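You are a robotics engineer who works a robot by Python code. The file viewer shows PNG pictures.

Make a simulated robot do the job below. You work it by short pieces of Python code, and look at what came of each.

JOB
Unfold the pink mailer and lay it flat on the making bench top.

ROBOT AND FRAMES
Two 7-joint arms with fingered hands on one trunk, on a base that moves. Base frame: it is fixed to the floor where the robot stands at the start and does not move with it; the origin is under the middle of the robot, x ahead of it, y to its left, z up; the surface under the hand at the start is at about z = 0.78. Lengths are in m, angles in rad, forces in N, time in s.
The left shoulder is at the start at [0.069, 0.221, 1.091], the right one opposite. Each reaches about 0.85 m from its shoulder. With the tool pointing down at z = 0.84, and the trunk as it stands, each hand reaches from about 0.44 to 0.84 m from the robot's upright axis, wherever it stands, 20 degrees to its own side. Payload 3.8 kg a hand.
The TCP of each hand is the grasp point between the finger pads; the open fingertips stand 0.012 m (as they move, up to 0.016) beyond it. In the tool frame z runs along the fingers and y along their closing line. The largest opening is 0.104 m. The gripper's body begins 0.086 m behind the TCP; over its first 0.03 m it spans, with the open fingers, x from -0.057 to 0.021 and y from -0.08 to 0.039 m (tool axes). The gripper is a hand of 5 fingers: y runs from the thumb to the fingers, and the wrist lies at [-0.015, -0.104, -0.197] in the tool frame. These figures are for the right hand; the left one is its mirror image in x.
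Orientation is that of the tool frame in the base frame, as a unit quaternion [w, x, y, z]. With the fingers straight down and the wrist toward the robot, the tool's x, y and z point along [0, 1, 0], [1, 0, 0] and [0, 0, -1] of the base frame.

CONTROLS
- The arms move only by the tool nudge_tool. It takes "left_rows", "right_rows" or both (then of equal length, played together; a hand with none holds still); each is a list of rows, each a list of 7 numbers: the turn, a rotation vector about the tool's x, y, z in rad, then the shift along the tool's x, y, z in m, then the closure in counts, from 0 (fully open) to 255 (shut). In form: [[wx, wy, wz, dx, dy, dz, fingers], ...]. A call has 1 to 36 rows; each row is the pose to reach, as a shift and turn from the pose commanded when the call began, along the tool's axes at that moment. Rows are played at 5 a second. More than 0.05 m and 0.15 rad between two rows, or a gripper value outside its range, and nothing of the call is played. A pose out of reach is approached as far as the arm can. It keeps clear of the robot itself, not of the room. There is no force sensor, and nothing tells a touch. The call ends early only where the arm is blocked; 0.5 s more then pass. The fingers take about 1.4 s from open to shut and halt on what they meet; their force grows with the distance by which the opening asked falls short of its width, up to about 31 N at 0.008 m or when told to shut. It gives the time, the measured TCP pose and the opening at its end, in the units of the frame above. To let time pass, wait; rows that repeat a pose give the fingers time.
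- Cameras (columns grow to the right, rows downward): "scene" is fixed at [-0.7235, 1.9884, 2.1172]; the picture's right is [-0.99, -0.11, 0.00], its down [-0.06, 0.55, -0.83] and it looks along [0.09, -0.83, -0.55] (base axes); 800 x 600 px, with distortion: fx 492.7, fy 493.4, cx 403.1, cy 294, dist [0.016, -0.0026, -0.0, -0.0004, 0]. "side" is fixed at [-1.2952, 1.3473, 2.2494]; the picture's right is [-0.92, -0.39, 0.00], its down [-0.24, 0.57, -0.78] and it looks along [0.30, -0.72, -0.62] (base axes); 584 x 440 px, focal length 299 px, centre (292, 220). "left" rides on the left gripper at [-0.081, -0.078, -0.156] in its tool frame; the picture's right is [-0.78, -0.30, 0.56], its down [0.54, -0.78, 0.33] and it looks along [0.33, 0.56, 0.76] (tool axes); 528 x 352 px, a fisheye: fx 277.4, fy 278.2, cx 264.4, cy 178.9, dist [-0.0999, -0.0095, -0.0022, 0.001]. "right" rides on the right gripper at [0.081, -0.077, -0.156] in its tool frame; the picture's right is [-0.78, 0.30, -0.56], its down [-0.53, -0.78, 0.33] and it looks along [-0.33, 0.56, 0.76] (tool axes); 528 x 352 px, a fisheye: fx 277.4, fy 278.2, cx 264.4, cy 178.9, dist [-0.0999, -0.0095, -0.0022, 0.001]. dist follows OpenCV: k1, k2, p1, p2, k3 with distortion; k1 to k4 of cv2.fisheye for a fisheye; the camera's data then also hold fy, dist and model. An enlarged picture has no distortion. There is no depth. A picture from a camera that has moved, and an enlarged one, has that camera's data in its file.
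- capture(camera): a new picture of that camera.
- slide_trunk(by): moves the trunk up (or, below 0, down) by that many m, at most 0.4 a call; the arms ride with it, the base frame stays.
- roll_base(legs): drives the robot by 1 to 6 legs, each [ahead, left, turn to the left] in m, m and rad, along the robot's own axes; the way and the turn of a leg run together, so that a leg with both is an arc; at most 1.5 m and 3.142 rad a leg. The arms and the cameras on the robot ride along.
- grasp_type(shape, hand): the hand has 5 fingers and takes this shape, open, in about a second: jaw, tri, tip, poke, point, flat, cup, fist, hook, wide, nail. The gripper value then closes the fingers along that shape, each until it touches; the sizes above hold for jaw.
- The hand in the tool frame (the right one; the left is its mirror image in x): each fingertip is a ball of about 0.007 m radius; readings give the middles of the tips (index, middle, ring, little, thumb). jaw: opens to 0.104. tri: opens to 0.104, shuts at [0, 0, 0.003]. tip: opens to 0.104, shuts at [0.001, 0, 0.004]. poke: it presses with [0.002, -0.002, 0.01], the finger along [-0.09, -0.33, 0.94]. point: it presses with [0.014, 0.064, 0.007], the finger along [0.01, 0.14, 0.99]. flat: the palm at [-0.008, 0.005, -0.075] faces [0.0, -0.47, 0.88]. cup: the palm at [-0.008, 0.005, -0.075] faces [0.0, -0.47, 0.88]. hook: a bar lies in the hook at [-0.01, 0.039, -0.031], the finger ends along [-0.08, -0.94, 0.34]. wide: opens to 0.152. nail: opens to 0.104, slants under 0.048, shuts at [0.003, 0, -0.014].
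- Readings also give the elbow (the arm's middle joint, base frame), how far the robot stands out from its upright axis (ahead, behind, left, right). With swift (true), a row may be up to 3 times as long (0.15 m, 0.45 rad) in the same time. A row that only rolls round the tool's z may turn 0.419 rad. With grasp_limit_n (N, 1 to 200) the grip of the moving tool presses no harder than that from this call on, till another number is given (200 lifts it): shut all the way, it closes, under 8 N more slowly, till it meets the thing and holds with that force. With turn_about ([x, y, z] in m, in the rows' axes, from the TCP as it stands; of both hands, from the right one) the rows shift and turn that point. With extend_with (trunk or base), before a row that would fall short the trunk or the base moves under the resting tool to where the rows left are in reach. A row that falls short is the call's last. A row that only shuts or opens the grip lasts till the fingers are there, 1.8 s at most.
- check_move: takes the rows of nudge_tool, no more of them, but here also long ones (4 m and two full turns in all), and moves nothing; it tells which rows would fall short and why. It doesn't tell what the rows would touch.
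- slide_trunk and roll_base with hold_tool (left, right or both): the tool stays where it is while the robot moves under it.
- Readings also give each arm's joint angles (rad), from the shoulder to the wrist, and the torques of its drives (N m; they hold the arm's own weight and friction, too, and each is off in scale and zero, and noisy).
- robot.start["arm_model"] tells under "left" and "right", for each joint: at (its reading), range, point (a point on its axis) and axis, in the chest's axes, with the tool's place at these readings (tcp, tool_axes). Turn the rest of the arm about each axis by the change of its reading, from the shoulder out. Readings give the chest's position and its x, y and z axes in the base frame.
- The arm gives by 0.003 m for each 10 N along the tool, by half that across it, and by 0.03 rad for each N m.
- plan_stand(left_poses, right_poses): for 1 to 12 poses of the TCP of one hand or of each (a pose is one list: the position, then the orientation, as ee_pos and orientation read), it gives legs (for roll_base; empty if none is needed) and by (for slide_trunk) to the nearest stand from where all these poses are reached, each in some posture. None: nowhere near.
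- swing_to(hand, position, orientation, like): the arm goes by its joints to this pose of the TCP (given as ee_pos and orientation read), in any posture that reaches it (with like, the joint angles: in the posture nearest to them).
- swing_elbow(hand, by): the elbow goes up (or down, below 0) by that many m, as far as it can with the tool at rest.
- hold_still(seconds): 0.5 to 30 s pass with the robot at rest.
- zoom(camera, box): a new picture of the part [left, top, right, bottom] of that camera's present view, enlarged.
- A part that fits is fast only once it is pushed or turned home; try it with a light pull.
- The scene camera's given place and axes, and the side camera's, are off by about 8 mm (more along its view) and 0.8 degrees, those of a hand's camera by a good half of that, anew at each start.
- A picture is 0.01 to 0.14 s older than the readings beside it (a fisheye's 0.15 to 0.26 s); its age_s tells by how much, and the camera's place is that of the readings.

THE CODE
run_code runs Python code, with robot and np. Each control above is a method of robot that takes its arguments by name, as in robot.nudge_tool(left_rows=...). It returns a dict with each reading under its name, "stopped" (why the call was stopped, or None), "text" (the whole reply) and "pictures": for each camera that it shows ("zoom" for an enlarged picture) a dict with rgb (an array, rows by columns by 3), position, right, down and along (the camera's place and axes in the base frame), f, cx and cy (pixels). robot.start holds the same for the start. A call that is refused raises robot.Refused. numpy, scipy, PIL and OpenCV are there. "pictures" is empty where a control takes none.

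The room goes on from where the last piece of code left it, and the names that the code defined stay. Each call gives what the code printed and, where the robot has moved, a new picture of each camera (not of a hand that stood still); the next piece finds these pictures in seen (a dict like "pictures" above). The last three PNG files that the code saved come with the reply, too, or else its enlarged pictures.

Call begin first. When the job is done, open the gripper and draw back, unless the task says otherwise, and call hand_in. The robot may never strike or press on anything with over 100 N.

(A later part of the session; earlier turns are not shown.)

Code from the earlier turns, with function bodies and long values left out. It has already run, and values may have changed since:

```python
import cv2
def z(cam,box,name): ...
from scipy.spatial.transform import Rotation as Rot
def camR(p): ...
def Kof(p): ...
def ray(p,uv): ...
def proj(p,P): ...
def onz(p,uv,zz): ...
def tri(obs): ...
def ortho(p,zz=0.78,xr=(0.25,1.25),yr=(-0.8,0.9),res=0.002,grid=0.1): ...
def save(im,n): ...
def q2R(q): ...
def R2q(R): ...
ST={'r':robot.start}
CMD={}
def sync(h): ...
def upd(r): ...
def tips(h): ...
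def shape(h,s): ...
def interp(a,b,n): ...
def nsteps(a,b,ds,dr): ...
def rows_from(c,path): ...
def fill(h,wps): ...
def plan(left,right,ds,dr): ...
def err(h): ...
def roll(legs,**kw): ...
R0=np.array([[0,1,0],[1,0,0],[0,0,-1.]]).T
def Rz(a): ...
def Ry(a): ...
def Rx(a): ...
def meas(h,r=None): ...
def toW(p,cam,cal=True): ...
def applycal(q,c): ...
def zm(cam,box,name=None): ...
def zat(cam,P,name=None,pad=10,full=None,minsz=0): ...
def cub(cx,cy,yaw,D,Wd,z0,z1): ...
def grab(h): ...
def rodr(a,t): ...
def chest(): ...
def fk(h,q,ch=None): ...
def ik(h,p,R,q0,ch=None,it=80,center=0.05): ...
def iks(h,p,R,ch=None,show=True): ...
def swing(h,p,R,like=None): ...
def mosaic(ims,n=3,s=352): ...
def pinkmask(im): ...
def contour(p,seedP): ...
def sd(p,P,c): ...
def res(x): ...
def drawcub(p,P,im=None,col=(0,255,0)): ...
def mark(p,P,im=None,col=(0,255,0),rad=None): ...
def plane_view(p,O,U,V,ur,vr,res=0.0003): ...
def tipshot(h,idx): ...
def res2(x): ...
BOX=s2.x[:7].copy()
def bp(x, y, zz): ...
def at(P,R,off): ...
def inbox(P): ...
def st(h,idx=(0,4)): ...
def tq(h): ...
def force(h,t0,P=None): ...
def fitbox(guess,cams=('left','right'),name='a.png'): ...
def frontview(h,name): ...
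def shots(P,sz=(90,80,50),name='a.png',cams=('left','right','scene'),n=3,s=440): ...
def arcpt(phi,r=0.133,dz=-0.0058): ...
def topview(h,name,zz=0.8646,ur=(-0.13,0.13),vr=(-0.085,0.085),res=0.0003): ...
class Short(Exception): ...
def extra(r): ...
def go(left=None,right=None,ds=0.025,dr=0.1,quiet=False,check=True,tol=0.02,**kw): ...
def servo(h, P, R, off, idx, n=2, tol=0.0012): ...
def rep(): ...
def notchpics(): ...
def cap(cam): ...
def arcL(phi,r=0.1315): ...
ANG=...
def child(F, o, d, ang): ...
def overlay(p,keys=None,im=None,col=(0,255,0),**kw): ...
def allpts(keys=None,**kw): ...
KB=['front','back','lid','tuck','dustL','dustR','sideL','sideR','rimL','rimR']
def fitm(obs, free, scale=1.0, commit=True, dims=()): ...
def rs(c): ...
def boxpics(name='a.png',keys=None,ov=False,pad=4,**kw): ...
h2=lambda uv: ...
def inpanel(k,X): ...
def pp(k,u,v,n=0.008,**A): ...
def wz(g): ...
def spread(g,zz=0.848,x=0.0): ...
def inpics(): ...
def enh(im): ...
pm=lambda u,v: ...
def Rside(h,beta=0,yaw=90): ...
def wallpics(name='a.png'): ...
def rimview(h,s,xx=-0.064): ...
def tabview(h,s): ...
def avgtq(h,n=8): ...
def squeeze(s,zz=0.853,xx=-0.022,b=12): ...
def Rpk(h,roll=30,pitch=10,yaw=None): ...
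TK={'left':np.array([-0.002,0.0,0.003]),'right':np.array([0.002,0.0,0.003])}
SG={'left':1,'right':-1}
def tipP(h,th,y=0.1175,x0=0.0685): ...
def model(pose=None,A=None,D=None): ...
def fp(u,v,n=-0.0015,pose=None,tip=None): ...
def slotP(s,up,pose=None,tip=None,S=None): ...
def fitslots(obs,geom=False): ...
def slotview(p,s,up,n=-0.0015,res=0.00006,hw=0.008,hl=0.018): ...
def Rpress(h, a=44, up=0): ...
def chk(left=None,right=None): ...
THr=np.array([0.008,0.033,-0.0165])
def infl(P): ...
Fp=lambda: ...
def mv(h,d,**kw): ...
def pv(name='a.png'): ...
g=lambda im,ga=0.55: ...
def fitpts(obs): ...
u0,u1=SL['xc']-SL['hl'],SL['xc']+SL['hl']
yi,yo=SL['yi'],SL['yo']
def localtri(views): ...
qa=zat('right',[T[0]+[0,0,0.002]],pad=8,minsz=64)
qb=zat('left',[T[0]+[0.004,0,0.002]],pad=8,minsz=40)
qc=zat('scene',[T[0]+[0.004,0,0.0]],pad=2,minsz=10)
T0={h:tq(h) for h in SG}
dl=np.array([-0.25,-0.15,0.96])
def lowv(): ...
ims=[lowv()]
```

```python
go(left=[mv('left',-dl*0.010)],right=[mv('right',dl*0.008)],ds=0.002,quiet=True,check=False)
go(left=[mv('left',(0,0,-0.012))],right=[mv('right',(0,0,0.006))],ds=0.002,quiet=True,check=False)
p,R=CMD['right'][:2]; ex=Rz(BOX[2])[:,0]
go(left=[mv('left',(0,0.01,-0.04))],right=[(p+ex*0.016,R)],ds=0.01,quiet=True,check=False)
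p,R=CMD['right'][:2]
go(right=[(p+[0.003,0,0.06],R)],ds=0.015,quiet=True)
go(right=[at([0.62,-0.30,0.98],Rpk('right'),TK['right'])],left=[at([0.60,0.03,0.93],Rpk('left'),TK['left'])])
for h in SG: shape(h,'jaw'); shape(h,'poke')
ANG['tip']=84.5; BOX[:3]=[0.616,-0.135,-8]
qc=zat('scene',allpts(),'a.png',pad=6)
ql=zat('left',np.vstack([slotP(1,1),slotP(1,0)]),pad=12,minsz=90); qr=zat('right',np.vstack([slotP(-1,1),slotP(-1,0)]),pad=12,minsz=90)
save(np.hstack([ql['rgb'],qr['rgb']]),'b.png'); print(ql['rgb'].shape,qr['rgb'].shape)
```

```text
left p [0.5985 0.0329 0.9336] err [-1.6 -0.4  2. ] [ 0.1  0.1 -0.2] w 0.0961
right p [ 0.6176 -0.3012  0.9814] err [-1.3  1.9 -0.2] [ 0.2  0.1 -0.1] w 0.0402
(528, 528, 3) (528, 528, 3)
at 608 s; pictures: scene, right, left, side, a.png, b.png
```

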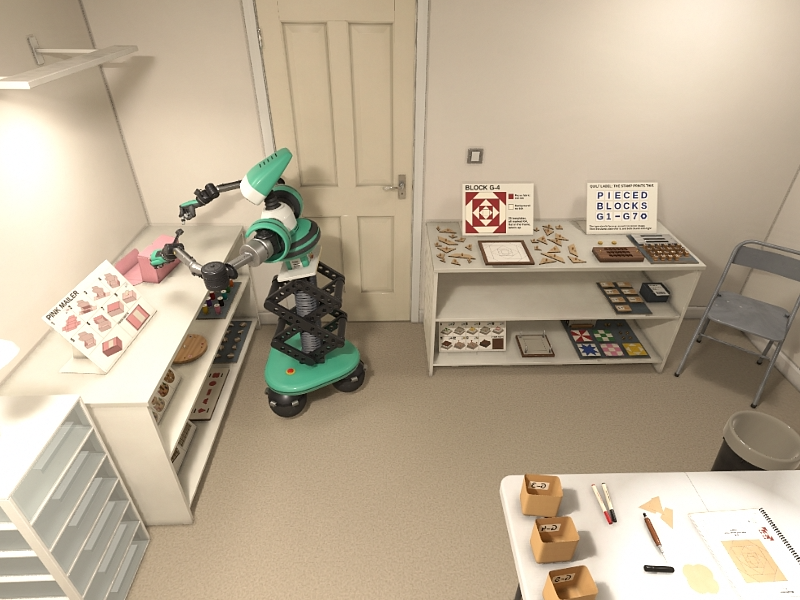

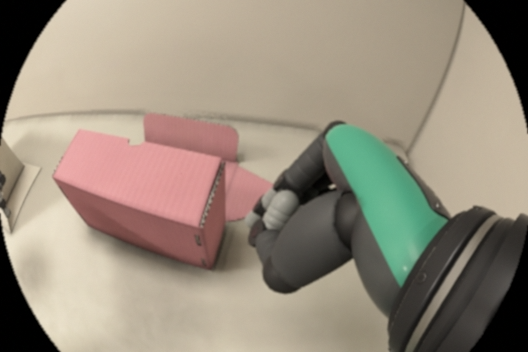

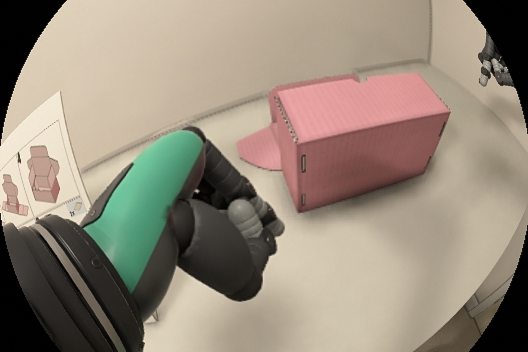

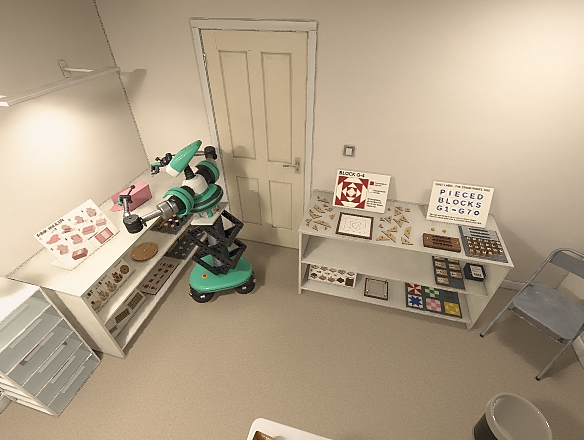

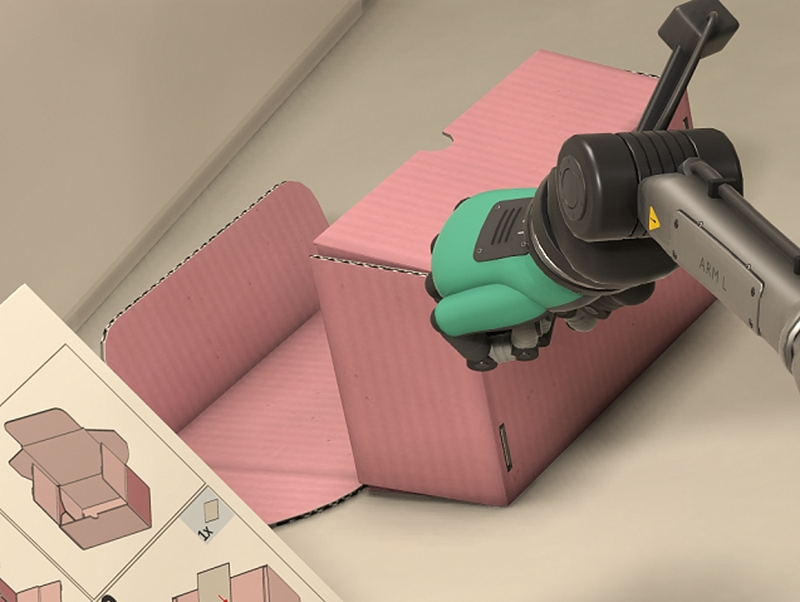

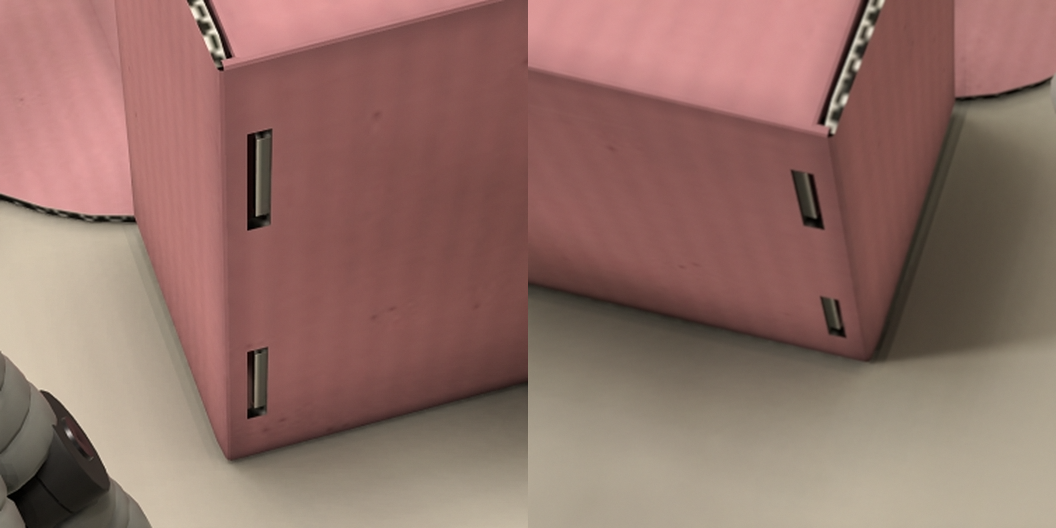

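```python
fitslots([(ql,1,1,[(247,134),(272,128),(270,225),(247,231)]),(ql,1,0,[(247,352),(268,347),(267,414),(247,419)]),
 (qr,-1,1,[(790-528,169),(814-528,173),(824-528,229),(802-528,225)]),(qr,-1,0,[(819-528,295),(838-528,298),(846-528,337),(828-528,334)])])
fl_=cap('left'); fr_=cap('right')
zs=[(zat(h,slotP(s,up),full=f,pad=4,minsz=30),s,up) for h,s,f in(('left',1,fl_),('right',-1,fr_)) for up in (1,0)]
save(g(np.hstack([slotview(*z) for z in zs]),0.7),'a.png')
for p_,s,up in zs:
    v=Fp()[0].T@(slotP(s,up).mean(0)-p_['position']); print(v/v[2])
```

```text
[ 0.6136 -0.134  -8.2987] 84.03796048629958 {'xc': np.float64(0.03586), 'hl': np.float64(0.01427), 'yi': np.float64(0.10388), 'yo': np.float64(0.10849)} [ 2.4  0.8  1.4  0.6  0.5 -0.2  1.3 -0.3 -0.1 -0.6 -1.1 -0.9 -2.1 -0.3
 -0.9 -0.2 -0.3 -1.8 -1.8 -0.9 -0.4 -0.3  0.8 -0.8  0.1  0.2 -0.3  1.3
 -0.5  1.3  0.2  0.5]
[ 1.276  -0.3608  1.    ]
[ 1.6747 -0.3608  1.    ]
[2.5116 0.5678 1.    ]
[3.1848 0.5678 1.    ]
at 608 s; pictures: a.png
```

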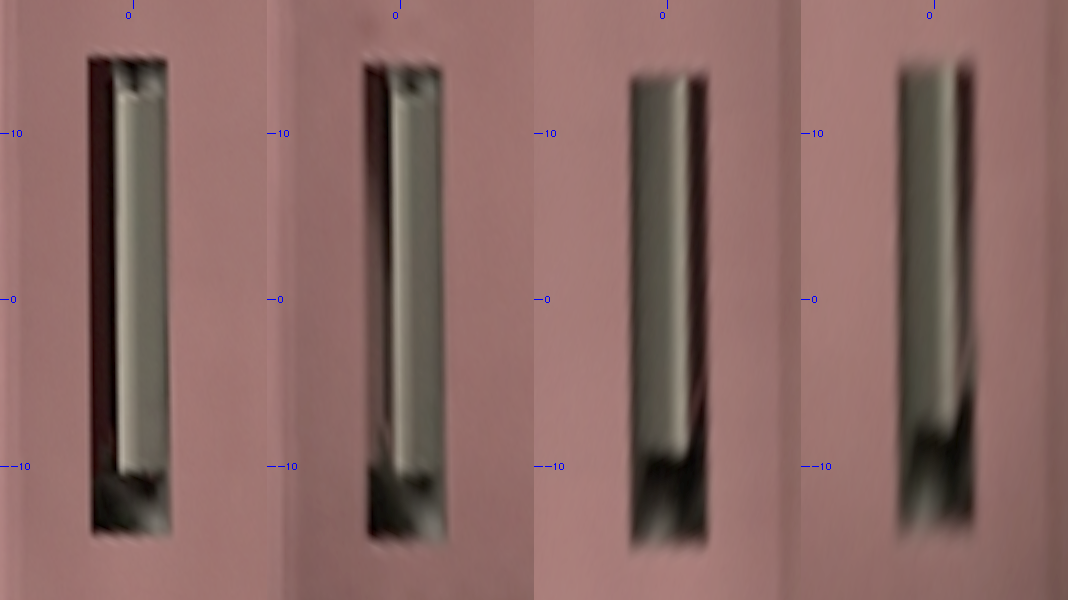

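```python
print({h:np.round(ST['r'][h+'_fingertips'][0],4) for h in SG})
def tipP(h,th,y=0.1175,x0=0.0685,dr=0):
    t=np.radians(th); x,z=np.array([-0.1035,0.05])*(1-dr/0.115)
    return bp(x0+x*np.cos(t)+z*np.sin(t),SG[h]*y-0.0005,0.78-x*np.sin(t)+z*np.cos(t))
go(**{h:[at(tipP(h,84,0.15)+[-0.05,0,0.03],Rpk(h),TK[h]),at(tipP(h,84,0.135),Rpk(h),TK[h])] for h in SG},quiet=True)
go(**{h:[at(tipP(h,84,0.125),Rpk(h),TK[h])] for h in SG},ds=0.006,quiet=True)
T0={h:tq(h) for h in SG}
go(**{h:[at(tipP(h,84,0.116),Rpk(h),TK[h])] for h in SG},ds=0.003,quiet=True)
for h in SG: st(h,(0,)); print(force(h,T0[h]))
go(**{h:[at(tipP(h,t,0.116,dr=0.001 if t>70 else 0.003),Rpk(h),TK[h]) for t in range(80,24,-5)] for h in SG},ds=0.008,quiet=True)
for h in SG: st(h,(0,))
ANG['tip']=25.; qc=zat('scene',allpts(),'a.png',pad=10)
```

```text
{'left': array([-0.0021, -0.0013,  0.0022]), 'right': array([0.0015, 0.0003, 0.0033])}
left tips(box) [0.1083 0.1205 0.8894] err [1.8 4.9 1.7] [ 0.2 -0.3 -0.1] tq [14.66, -3.24, 6.12, 6.67, 0.56, 1.29, 0.29]
[ 4.6125  6.2087 -1.6468]
right tips(box) [ 0.1097 -0.1226  0.8867] err [-1.3 -5.4 -0.5] [-0.2  0.1 -0.4] tq [14.2, -4.09, 11.42, 3.1, 0.51, 1.87, 0.27]
[-1.0001 -8.4618  0.2047]
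left tips(box) [0.0032 0.1201 0.871 ] err [2.8 4.4 4.6] [ 0.1 -0.4  0.1] tq [9.17, -2.26, 4.17, 7.78, 0.62, 1.22, 0.01]
right tips(box) [-0.0093 -0.1206  0.8723] err [-0.1 -4.8  1.9] [-0.2 -0.1 -0.3] tq [9.57, -3.22, 8.84, 3.67, 0.42, 1.92, 0.13]
at 619 s; pictures: scene, right, left, side, a.png
```

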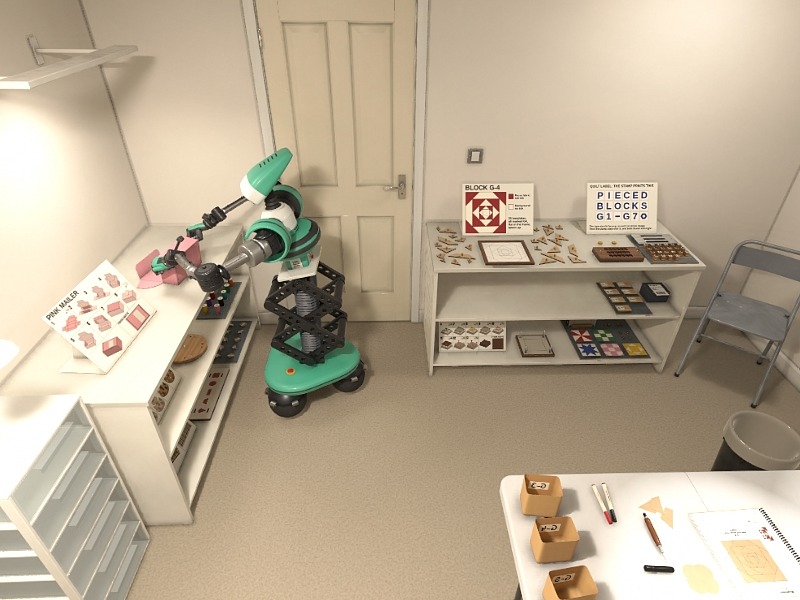

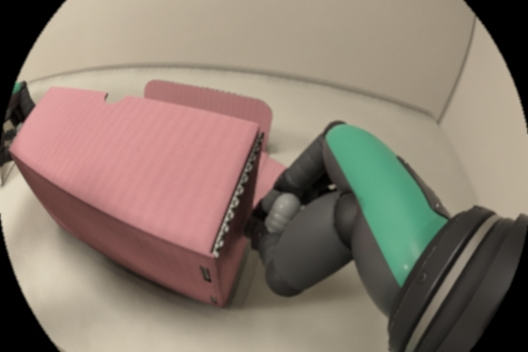

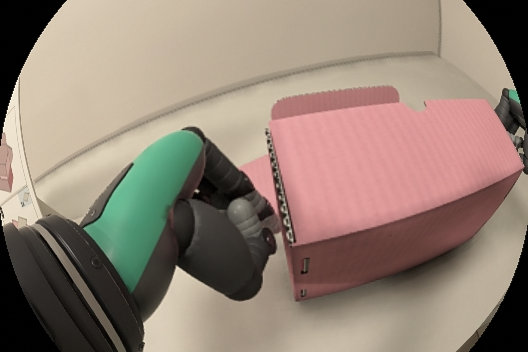

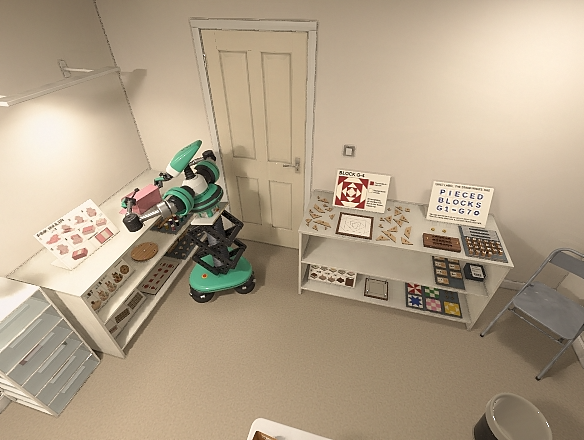

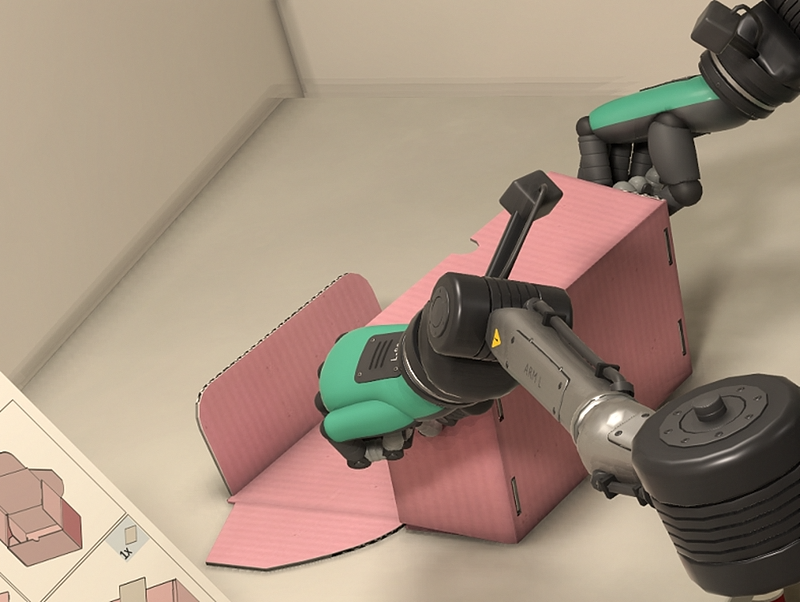

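```python
go(**{h:[(CMD[h][0]+Rz(BOX[2])@[0,SG[h]*0.012,0],CMD[h][1])] for h in SG},ds=0.003,quiet=True)
go(**{h:[(CMD[h][0]+Rz(BOX[2])@[0,SG[h]*0.012,0],CMD[h][1]),(CMD[h][0]+Rz(BOX[2])@[-0.04,SG[h]*0.015,0.025],CMD[h][1])] for h in SG},ds=0.015,quiet=True)
ANG['tip']=84.; BOX[:3]=[0.505,-0.118,-8.3]
qc=zat('scene',allpts(),pad=6); save(overlay(qc,KB),'a.png')
ql=cap('left'); qr=cap('right'); save(overlay(ql,KB),'b.png'); save(overlay(qr,KB),'c.png')
```

```text
at 622 s; pictures: scene, right, left, side, a.png, b.png, c.png
```

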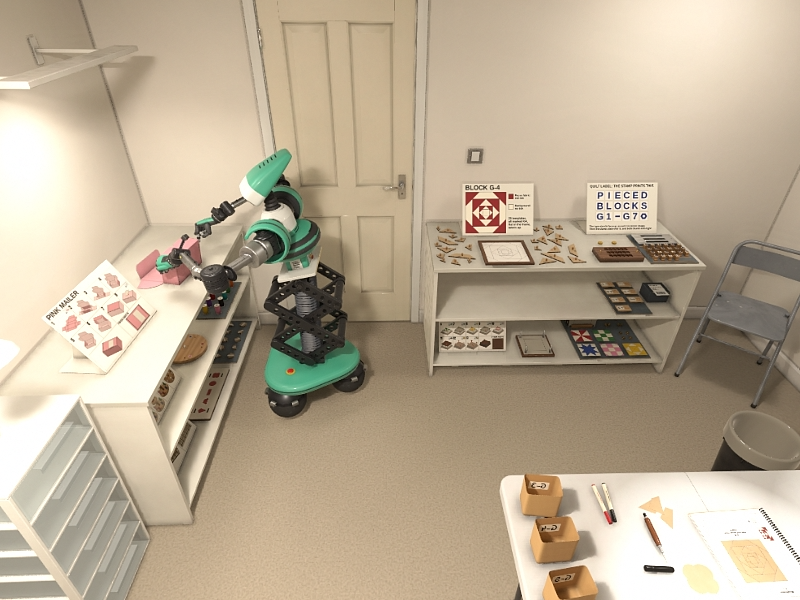

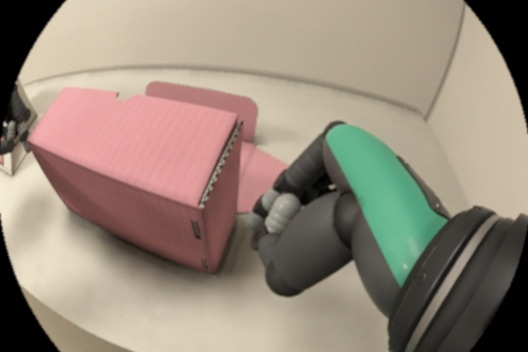

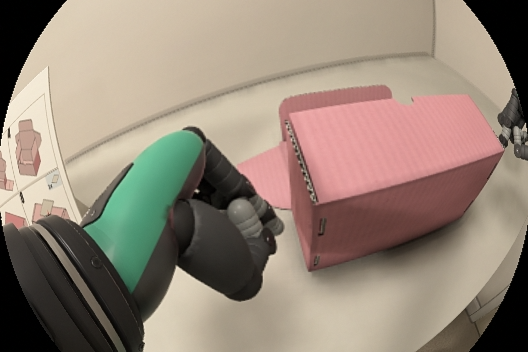

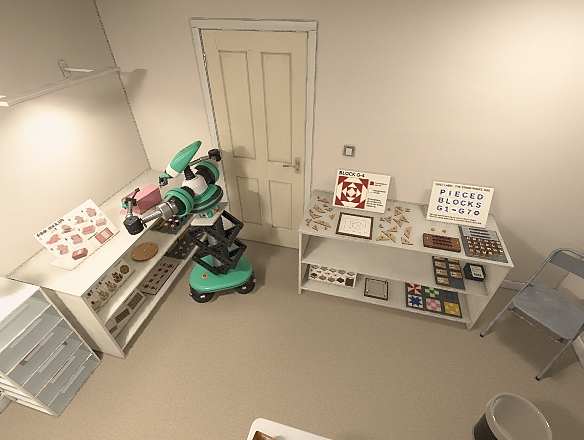

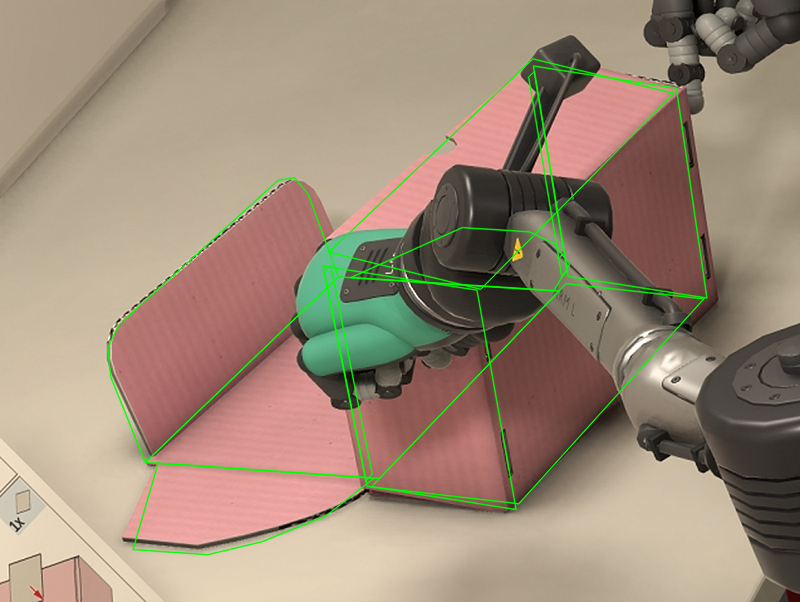

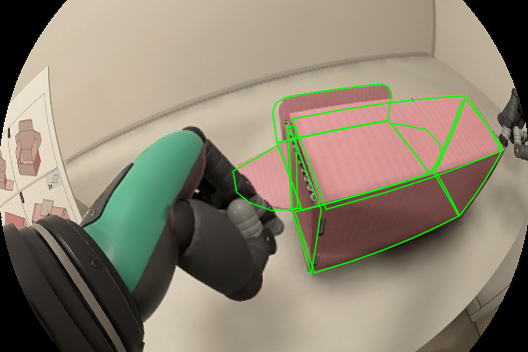

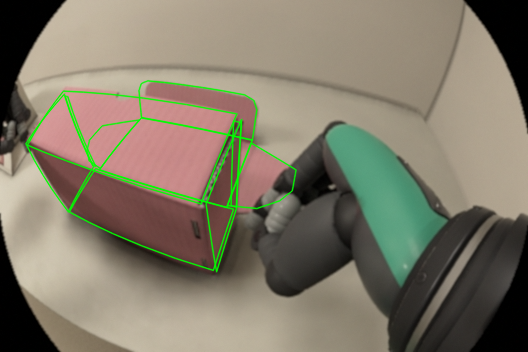

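```python
BOX[:3]=[0.503,-0.118,-9.8]
def tipP(h,th,y=0.1175,x0=0.0685,dr=0):
    t=np.radians(th); x,z=np.array([-0.1165,0.018])*(1-dr/0.118)
    return bp(x0+x*np.cos(t)+z*np.sin(t),SG[h]*y-0.0005,0.78-x*np.sin(t)+z*np.cos(t))
go(**{h:[at(tipP(h,84,0.137),Rpk(h),TK[h]),at(tipP(h,84,0.125),Rpk(h),TK[h])] for h in SG},ds=0.008,quiet=True)
T0={h:tq(h) for h in SG}
go(**{h:[at(tipP(h,84,0.116),Rpk(h),TK[h])] for h in SG},ds=0.003,quiet=True)
for h in SG: st(h,(0,)); print(force(h,T0[h]))
W={h:[] for h in SG}
for f in np.linspace(0,1,9)[1:]:
    BOX[:3]=[0.503+0.085*f,-0.118-0.012*f,-9.8+9.8*f]
    for h in SG: W[h].append(at(tipP(h,84,0.116),Rpk(h),TK[h]))
go(**W,quiet=True)
go(**{h:[at(tipP(h,t,0.116,dr=0.004),Rpk(h),TK[h]) for t in range(84,44,-5)] for h in SG},ds=0.008,quiet=True)
for h in SG: st(h,(0,))
ANG['tip']=49.; qc=zat('scene',allpts(),pad=10); save(overlay(qc,KB),'a.png')
```

```text
left tips(box) [0.0771 0.1209 0.897 ] err [1.8 5.1 0.3] [ 0.2 -0.2  0.5] tq [10.93, -3.31, 6.12, 7.35, 0.27, 1.72, 0.33]
[ 5.8183  5.9705 -2.209 ]
right tips(box) [ 0.0765 -0.119   0.8965] err [-0.2 -3.  -0.6] [-0.5  0.2 -0.4] tq [10.0, -3.07, 10.11, 3.2, -0.1, 1.96, 0.25]
[-0.3443 -8.0045 -1.2631]
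left tips(box) [0.0133 0.1201 0.8765] err [1.  4.2 1.5] [ 0.2 -0.2  0.3] tq [9.68, -1.79, 5.64, 6.33, -0.04, 1.58, 0.19]
right tips(box) [ 0.0102 -0.1201  0.8767] err [-0.2 -3.3  0.5] [-0.4  0.1 -0.4] tq [11.02, -3.31, 9.24, 3.66, 0.67, 1.79, 0.08]
at 631 s; pictures: scene, right, left, side, a.png
```

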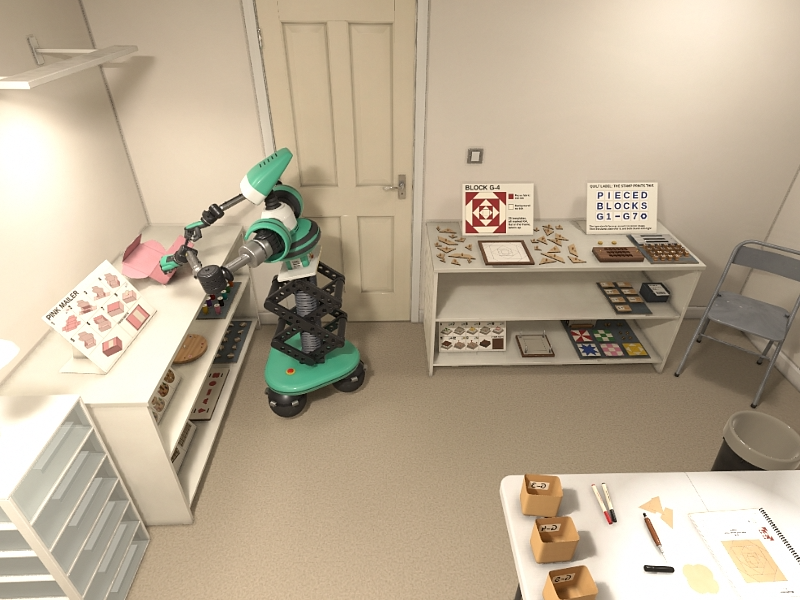

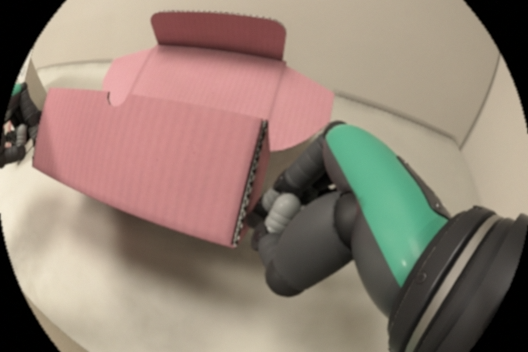

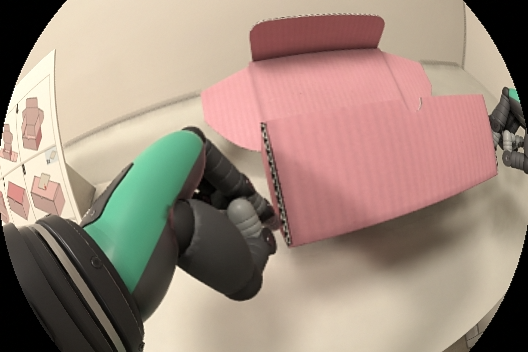

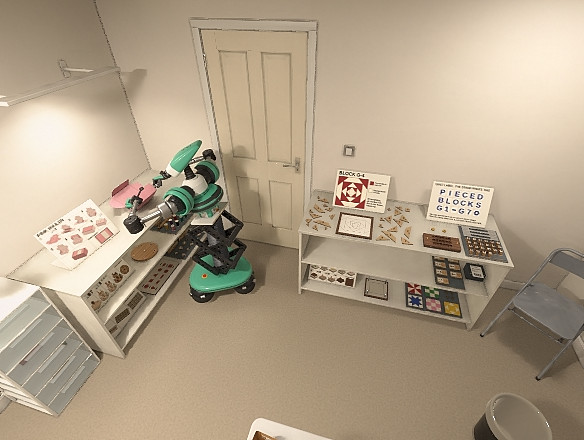

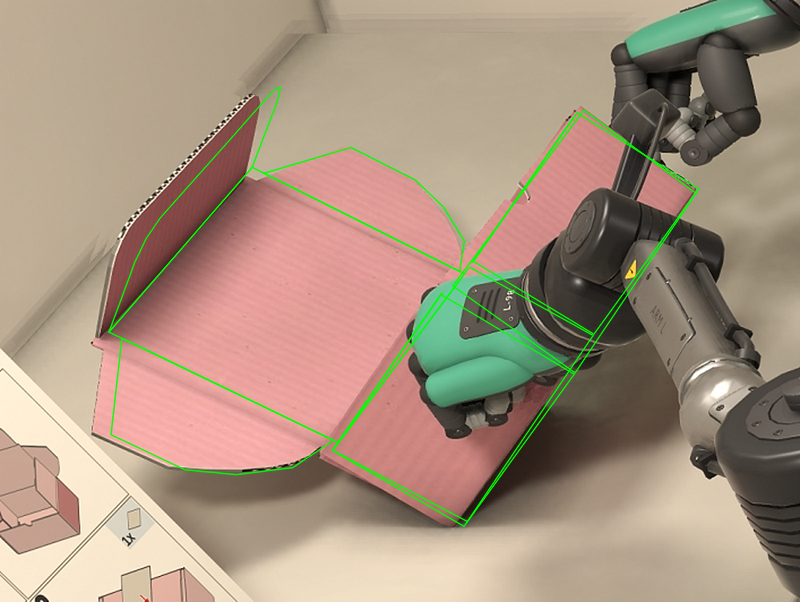

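```python
ths=list(range(45,-1,-5))
go(**{h:[at(tipP(h,t,0.116,dr=0.003,x0=0.0685+0.015*(45-t)/45)+[0,0,0.001],Rpk(h),TK[h]) for t in ths] for h in SG},ds=0.008,quiet=True)
for h in SG: st(h,(0,))
go(**{h:[(CMD[h][0]+[0,SG[h]*0.012,0],CMD[h][1])] for h in SG},ds=0.003,quiet=True)
go(**{h:[(CMD[h][0]+[0,SG[h]*0.015,0.01],CMD[h][1]),(CMD[h][0]+[-0.01,SG[h]*0.02,0.13],CMD[h][1])] for h in SG},quiet=True)
shape('left','jaw'); shape('left','fist'); shape('right','jaw'); shape('right','hook')
ANG['tip']=0.; ANG['lid']=-11; BOX[:3]=[0.606,-0.13,0]
qc=zat('scene',allpts(),pad=6); save(overlay(qc,KB),'a.png')
ql=cap('left'); qr=cap('right'); save(overlay(ql,KB),'b.png'); save(overlay(qr,KB),'c.png')
print(np.round(ST['r']['left_fingertips'],4))
```

```text
left tips(box) [-0.0262  0.1197  0.8013] err [0.4 4.1 3.1] [ 0.4 -0.2  0.3] tq [8.2, -1.16, 4.4, 7.86, -0.14, 1.48, 0.17]
right tips(box) [-0.0277 -0.1206  0.7995] err [ 0.4 -3.8  1.5] [-0.2 -0.1 -0.5] tq [8.1, -1.66, 7.62, 4.52, 0.24, 1.48, 0.11]
[[-0.005  -0.0055 -0.0571]
 [ 0.01   -0.0074 -0.0586]
 [ 0.0249 -0.0092 -0.0621]
 [ 0.0371 -0.01   -0.0671]
 [-0.0203  0.0177 -0.0199]]
at 644 s; pictures: scene, right, left, side, a.png, b.png, c.png
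```

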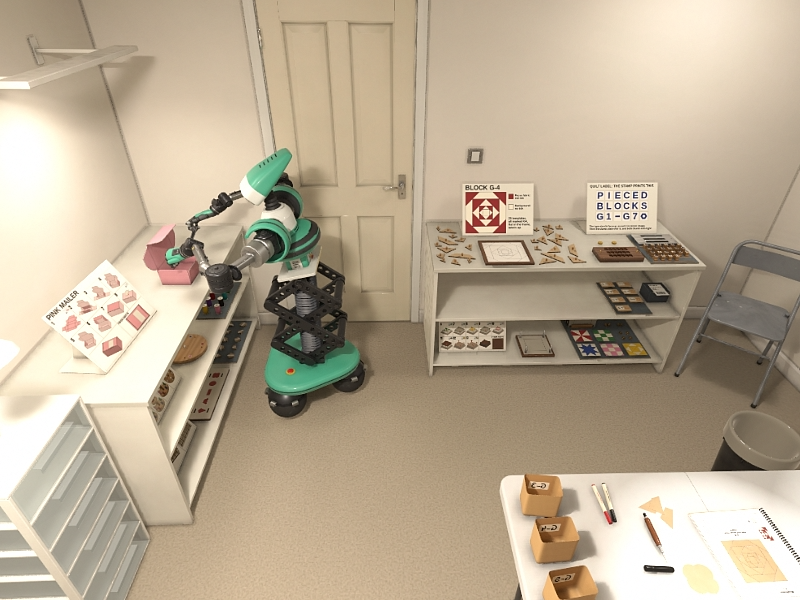

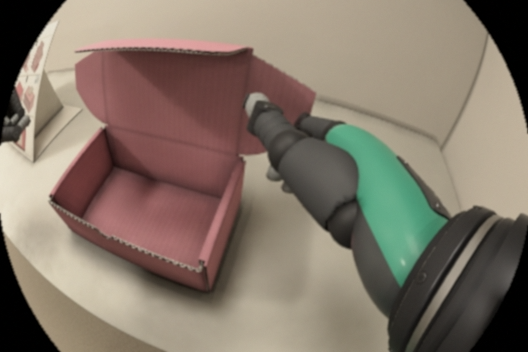

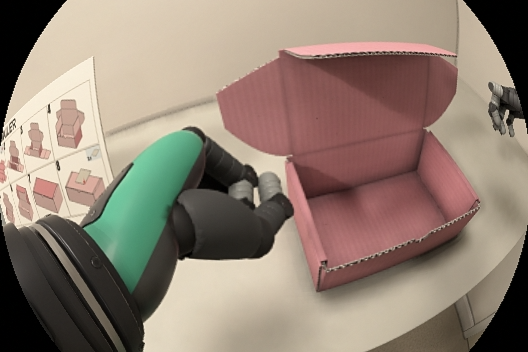

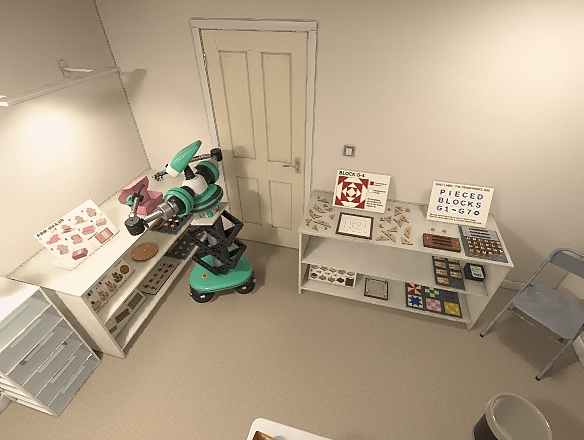

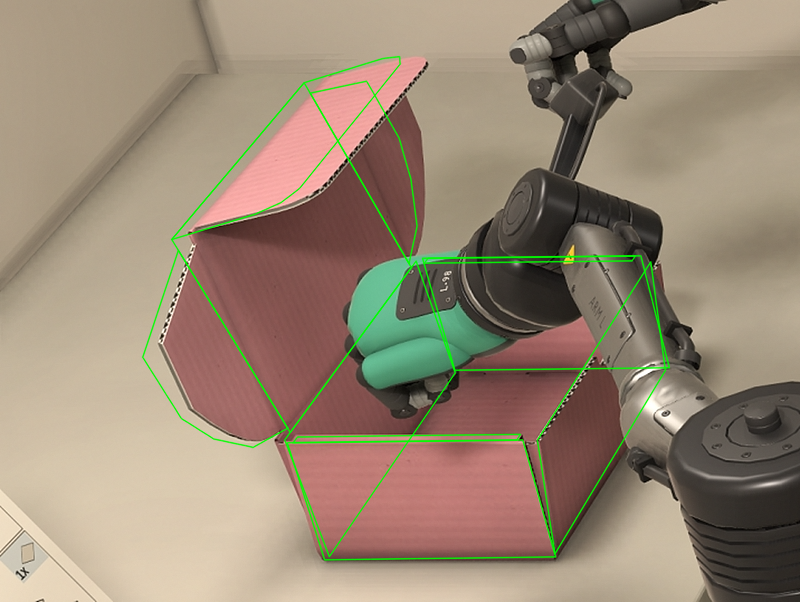

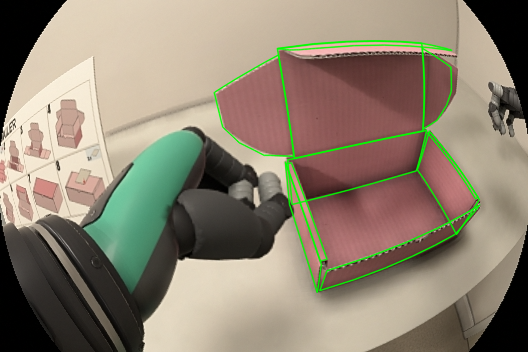

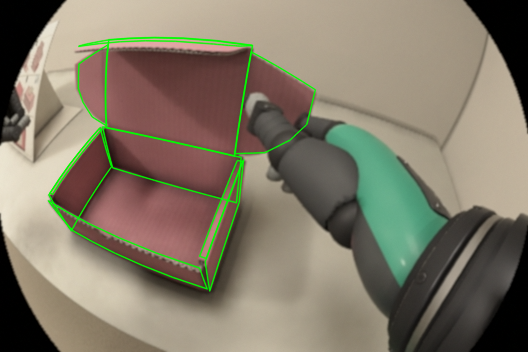

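```python
fitm([(qc,'sideL',3,(555,557)),(qc,'sideL',2,(524,442)),(qc,'sideL',1,(291,442)),(qc,'sideL',0,(325,559)),(qc,'front',1,(537,443)),(qc,'lid',2,(190,233)),(qc,'back',2,(280,436)),
 (ql,'sideL',3,(319,290)),(ql,'sideL',2,(320,263)),(ql,'front',2,(478,200)),(qr,'sideR',0,(210,290)),(qr,'sideR',1,(207,266)),(qr,'sideR',2,(243,160))],['pose','front','back','lid'])
RB=Rz(BOX[2]-20)@Ry(-15)@R0
go(left=[(bp(-0.05,0.0,0.885),RB)])
p,R=meas('left')
qs=zat('scene',[p+R@np.array(v) for v in[(0,0.05,0),(0,-0.1,-0.2),(0,0.05,-0.13),(0,-0.06,0)]],pad=6)
qr=zat('right',[p+R@np.array(v) for v in[(0,0.05,0),(0,-0.06,-0.13),(0,0.05,-0.13),(0,-0.06,0)]],pad=15)
def grid(q,p,R,x=0.0):
    im=q['rgb'].copy()
    for y in np.arange(-0.06,0.061,0.02):
        for z in np.arange(-0.12,0.001,0.02):
            u=proj(q,p+R@np.array([x,y,z]))[0].round().astype(int); cv2.circle(im,tuple(u),3 if abs(y)>1e-6 or abs(z)>1e-6 else 6,(0,255,0) if abs(y)<1e-6 else (255,255,0),-1)
    return im
save(grid(qs,p,R,0.03),'a.png'); save(grid(qr,p,R,-0.01),'b.png')
```

```text
pose [ 0.6054 -0.1309 -0.1801] {'front': np.float64(84.7), 'back': np.float64(84.7), 'lid': np.float64(-2.7)} {} res [1.5 3.2 3.1 0.7 3.9 1.1 2.9 2.6 2.  4.9 1.3 4.1 0.8]
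left p [ 0.5534 -0.131   0.8868] err [-2.  -0.2  1.8] [ 0.2 -0.2 -0.1] w 0.0001
at 647 s; pictures: scene, left, side, a.png, b.png
```

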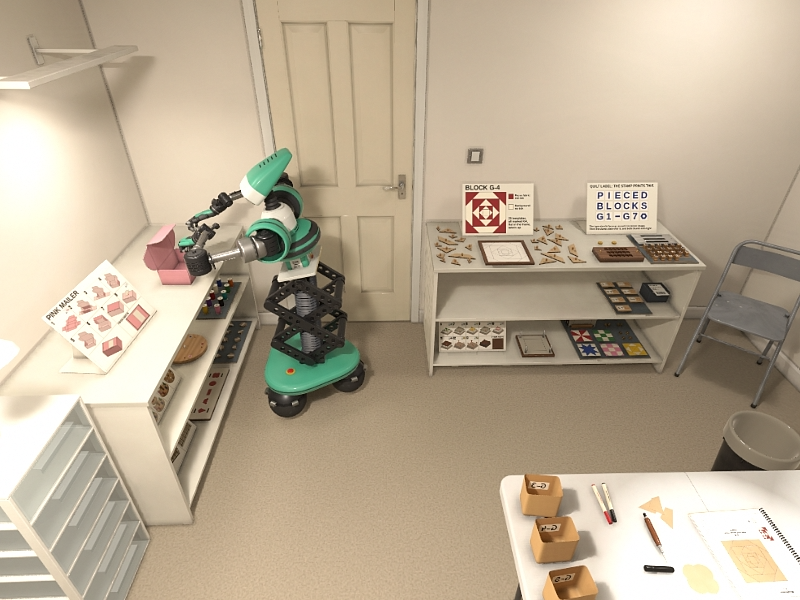

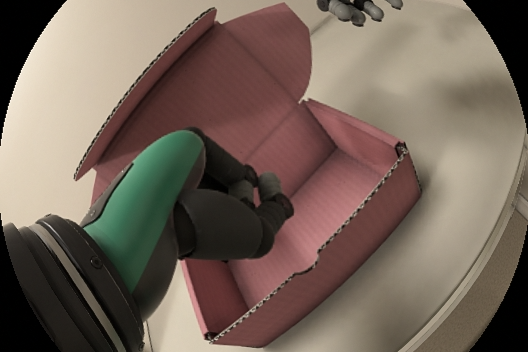

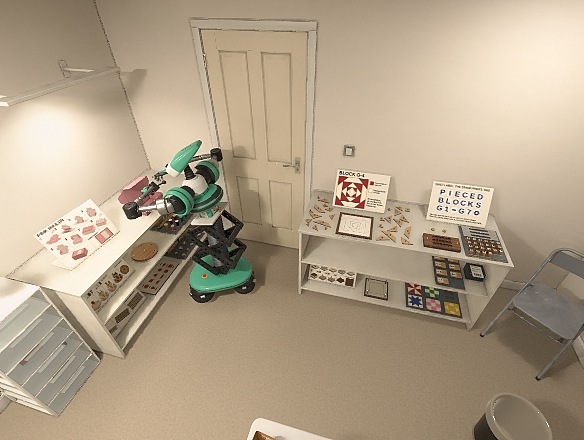

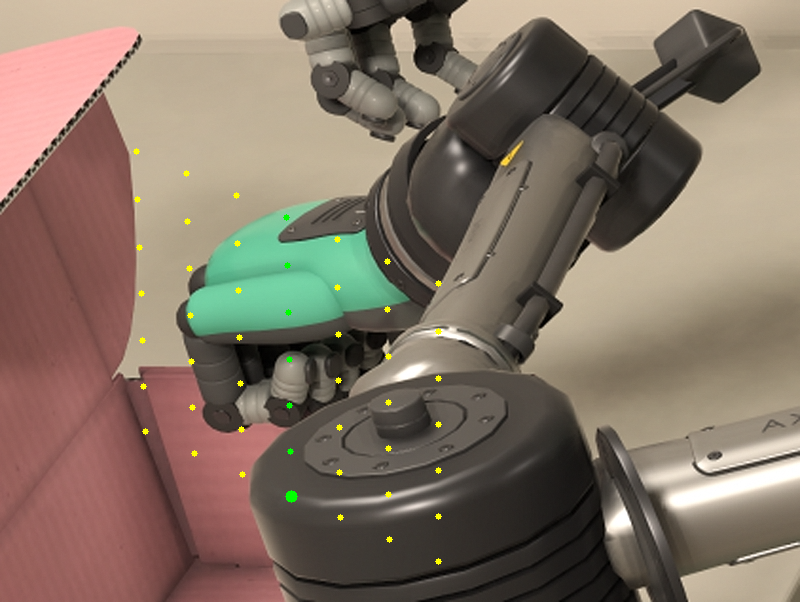

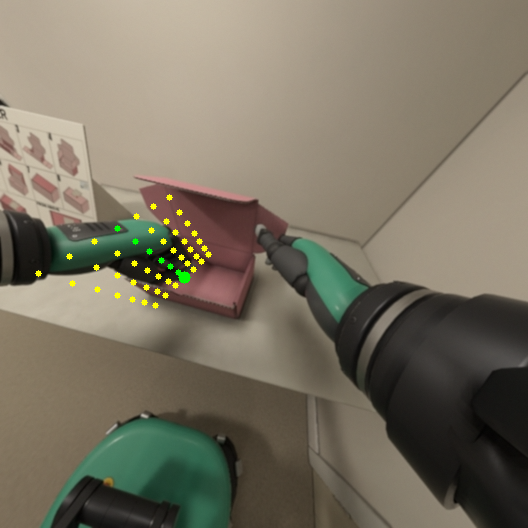

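```python
roll([[-0.06,0,0]])
RB=Rz(BOX[2]-12)@Ry(-18)@R0; TB=np.array([0.015,0.028,-0.021])
RA=Rz(BOX[2]+15)@Ry(-48)@R0
print([np.round(RA@(np.array(t)-THr),4) for t in ST['r']['right_fingertips']])
go(left=[at(bp(0.0,0.04,0.94),RB,TB)])
go(right=[at(bp(-0.10,-0.08,0.93),RA,THr),at(bp(-0.045,0.02,0.885),RA,THr)])
go(right=[at(bp(-0.045,0.02,0.843),RA,THr)],left=[at(bp(0.02,0.02,0.90),RB,TB)],ds=0.015)
go(left=[at(bp(0.045,0.0,0.851),RB,TB)],ds=0.015)
print([inbox(t) for t in tips('right')])
qs=zat('scene',allpts(['floor','sideL','sideR']),'a.png',pad=12)
```

```text
None [-0.0335, -0.0914, 0.14]
[array([0.0008, 0.0011, 0.001 ]), array([ 0.0114, -0.0152, -0.0019]), array([ 0.0079, -0.0354, -0.0023]), array([-0.0028, -0.0572,  0.0011]), array([-0.0184,  0.0388,  0.0281])]
left p [ 0.5822 -0.1018  0.9126] err [-0.5 -0.5  1.2] [-0.2  0.   0.1] w 0.0001
right p [ 0.5529 -0.1206  0.8495] err [-0.1  0.4  0.1] [ 0.4 -0.2 -0.3] w 0.0403
left p [ 0.6003 -0.1236  0.8721] err [-2.3 -2.2  0.7] [-0.2 -0.   0.2] w 0.0001
right p [ 0.5518 -0.1224  0.8105] err [-1.2 -1.4  3.1] [ 0.4 -0.2  0.1] w 0.0403
left p [ 0.6285 -0.1423  0.8265] err [ 0.9 -0.8  4.1] [-0.   0.3  0.2] w 0.0001
[array([-0.0482,  0.0201,  0.8448]), array([-0.0361,  0.0056,  0.8459]), array([-0.042 , -0.0153,  0.8417]), array([-0.0513, -0.037 ,  0.8459]), array([-0.0671,  0.0576,  0.8737])]
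at 656 s; pictures: scene, right, left, side, a.png
```

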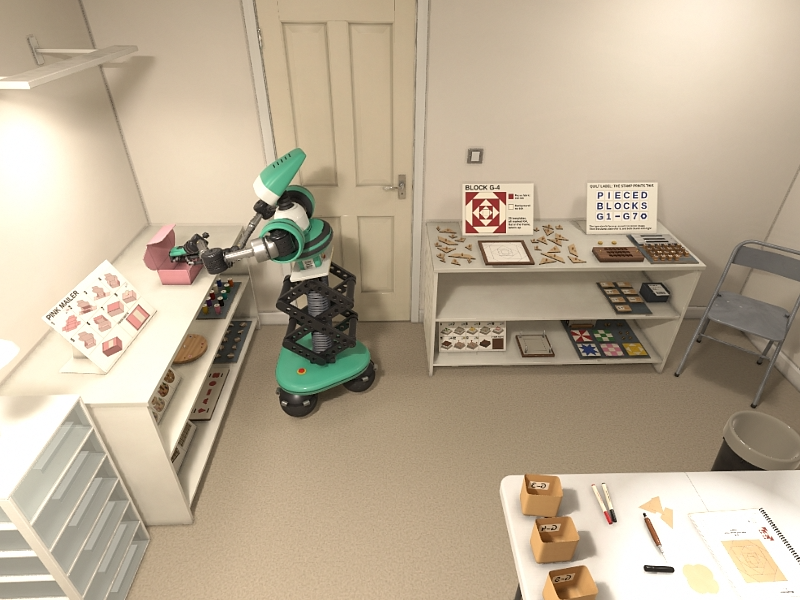

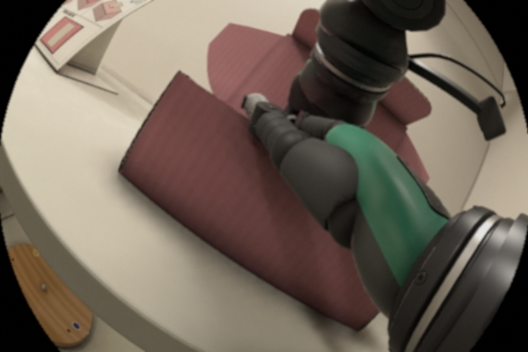

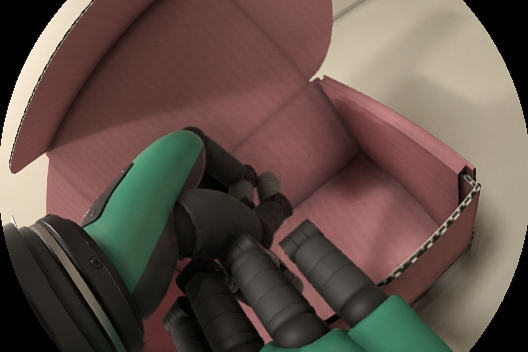

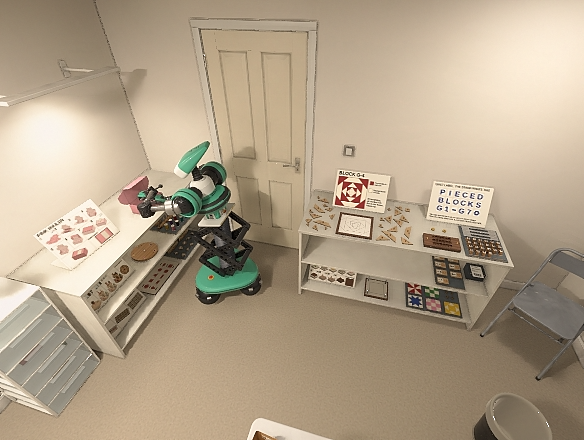

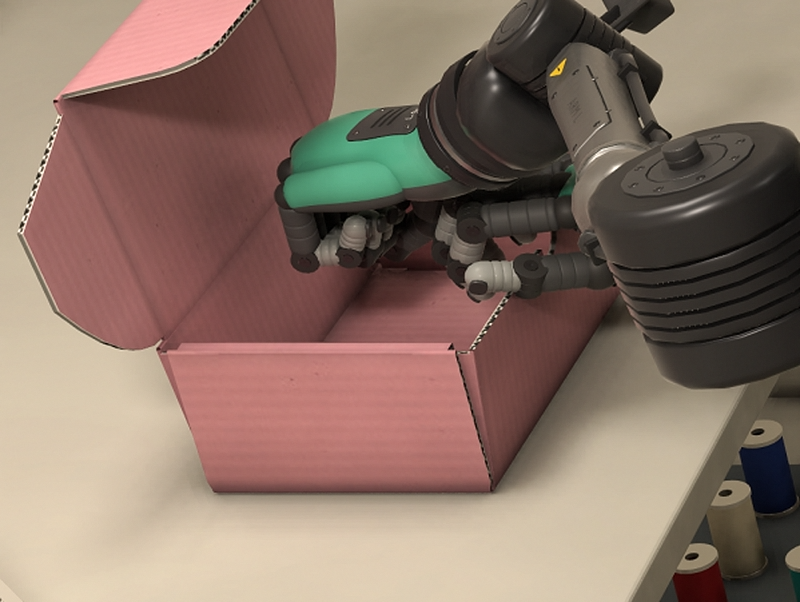

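```python
OFF={'left':TB,'right':THr}; RD={'left':RB,'right':RA}
PD={'left':bp(0.063,0.0,0.848),'right':bp(-0.059,0.02,0.842)}
def cpt(h): p,R=meas(h); return p+R@OFF[h]
def ccm(h): p,R=CMD[h][:2]; return p+R@OFF[h]
def load(d,axis,gain=0.8,ds=0.004,**kw):
    # d: {hand: extra travel along axis}; the other errors at the contact point are corrected
    W={}
    for h in d:
        e=PD[h]-cpt(h); e-=axis*(e@axis)
        er=Rot.from_matrix(RD[h]@meas(h)[1].T).as_rotvec()
        W[h]=[at(ccm(h)+gain*e+axis*d[h],Rot.from_rotvec(gain*er).as_matrix()@CMD[h][1],OFF[h])]
    go(**W,ds=ds,dr=0.02,quiet=True,check=False,tol=0.07,**kw)
def rep():
    for h in SG:
        print(h,'at',inbox(cpt(h)),'lag',np.round((ccm(h)-cpt(h))*1000,1),'rot',np.round(err(h)[1],1),'F',np.round(force(h,T0[h],cpt(h)),1),'tq',ST['r'][h+'_joint torques'])
ex=Rz(BOX[2])[:,0]
go(**{h:[at(PD[h]-SG[h]*0.006*ex,RD[h],OFF[h])] for h in SG},ds=0.006,quiet=True)
load({'left':0,'right':0},ex)
T0={h:tq(h) for h in SG}
def rimpic():
    f=cap('left'); return zat('left',[bp(x,-0.108,z) for x in(-0.07,0.07) for z in(0.78,0.868)],full=f,pad=5)['rgb']
ims=[rimpic()]; rep()
load({'left':0.010,'right':-0.010},ex); rep(); ims.append(rimpic())
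load({'left':0.006,'right':-0.006},ex); rep(); ims.append(rimpic())
print([inbox(t) for t in tips('right')])
save(mosaic(ims,3,480),'a.png'); qs=zat('scene',allpts(['floor','sideL','sideR']),'b.png',pad=12)
```

```text
left at [ 0.0563 -0.0001  0.8484] lag [ 0.7  1.2 -0.9] rot [-0.4 -0.3  0.1] F [-0.  -0.1 -0. ] tq [14.2, 0.04, 5.38, 1.52, -0.65, 0.27, 0.02]
right at [-0.0533  0.0207  0.8429] lag [ 0.3 -0.2 -1.3] rot [ 0.4 -0.1  0. ] F [-1.4 -0.2  0.8] tq [10.55, 2.3, 7.32, 1.71, -0.45, -0.27, -0.12]
left at [0.0676 0.0008 0.8478] lag [-0.6  0.4 -0.6] rot [-0.   0.3  0.1] F [ 0.6 -0.3 -0.3] tq [13.79, 0.28, 5.08, 1.98, -0.76, 0.24, 0.1]
right at [-0.0629  0.0193  0.842 ] lag [-0.1  0.6 -1.2] rot [ 0.2 -0.1  0.2] F [-1.7 -0.1 -0.9] tq [11.52, 1.43, 8.11, 1.88, -0.72, -0.49, -0.05]
left at [0.073  0.0008 0.8482] lag [-0.  -0.3 -0.8] rot [-0.1 -0.3  0.3] F [-2.1 -0.2  0.3] tq [14.67, 0.77, 5.29, 0.87, -0.81, 0.25, 0.03]
right at [-0.0698  0.0207  0.8405] lag [ 0.8 -0.4  0.3] rot [-0.2 -0.1  0.1] F [ 0.7  0.2 -1.2] tq [11.17, 1.81, 7.79, 2.65, -0.75, -0.32, 0.04]
[array([-0.0693,  0.0212,  0.8399]), array([-0.0584,  0.0057,  0.8396]), array([-0.061 , -0.0146,  0.8383]), array([-0.0733, -0.0365,  0.8404]), array([-0.0887,  0.0587,  0.8691])]
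at 662 s; pictures: scene, right, left, side, a.png, b.png
```

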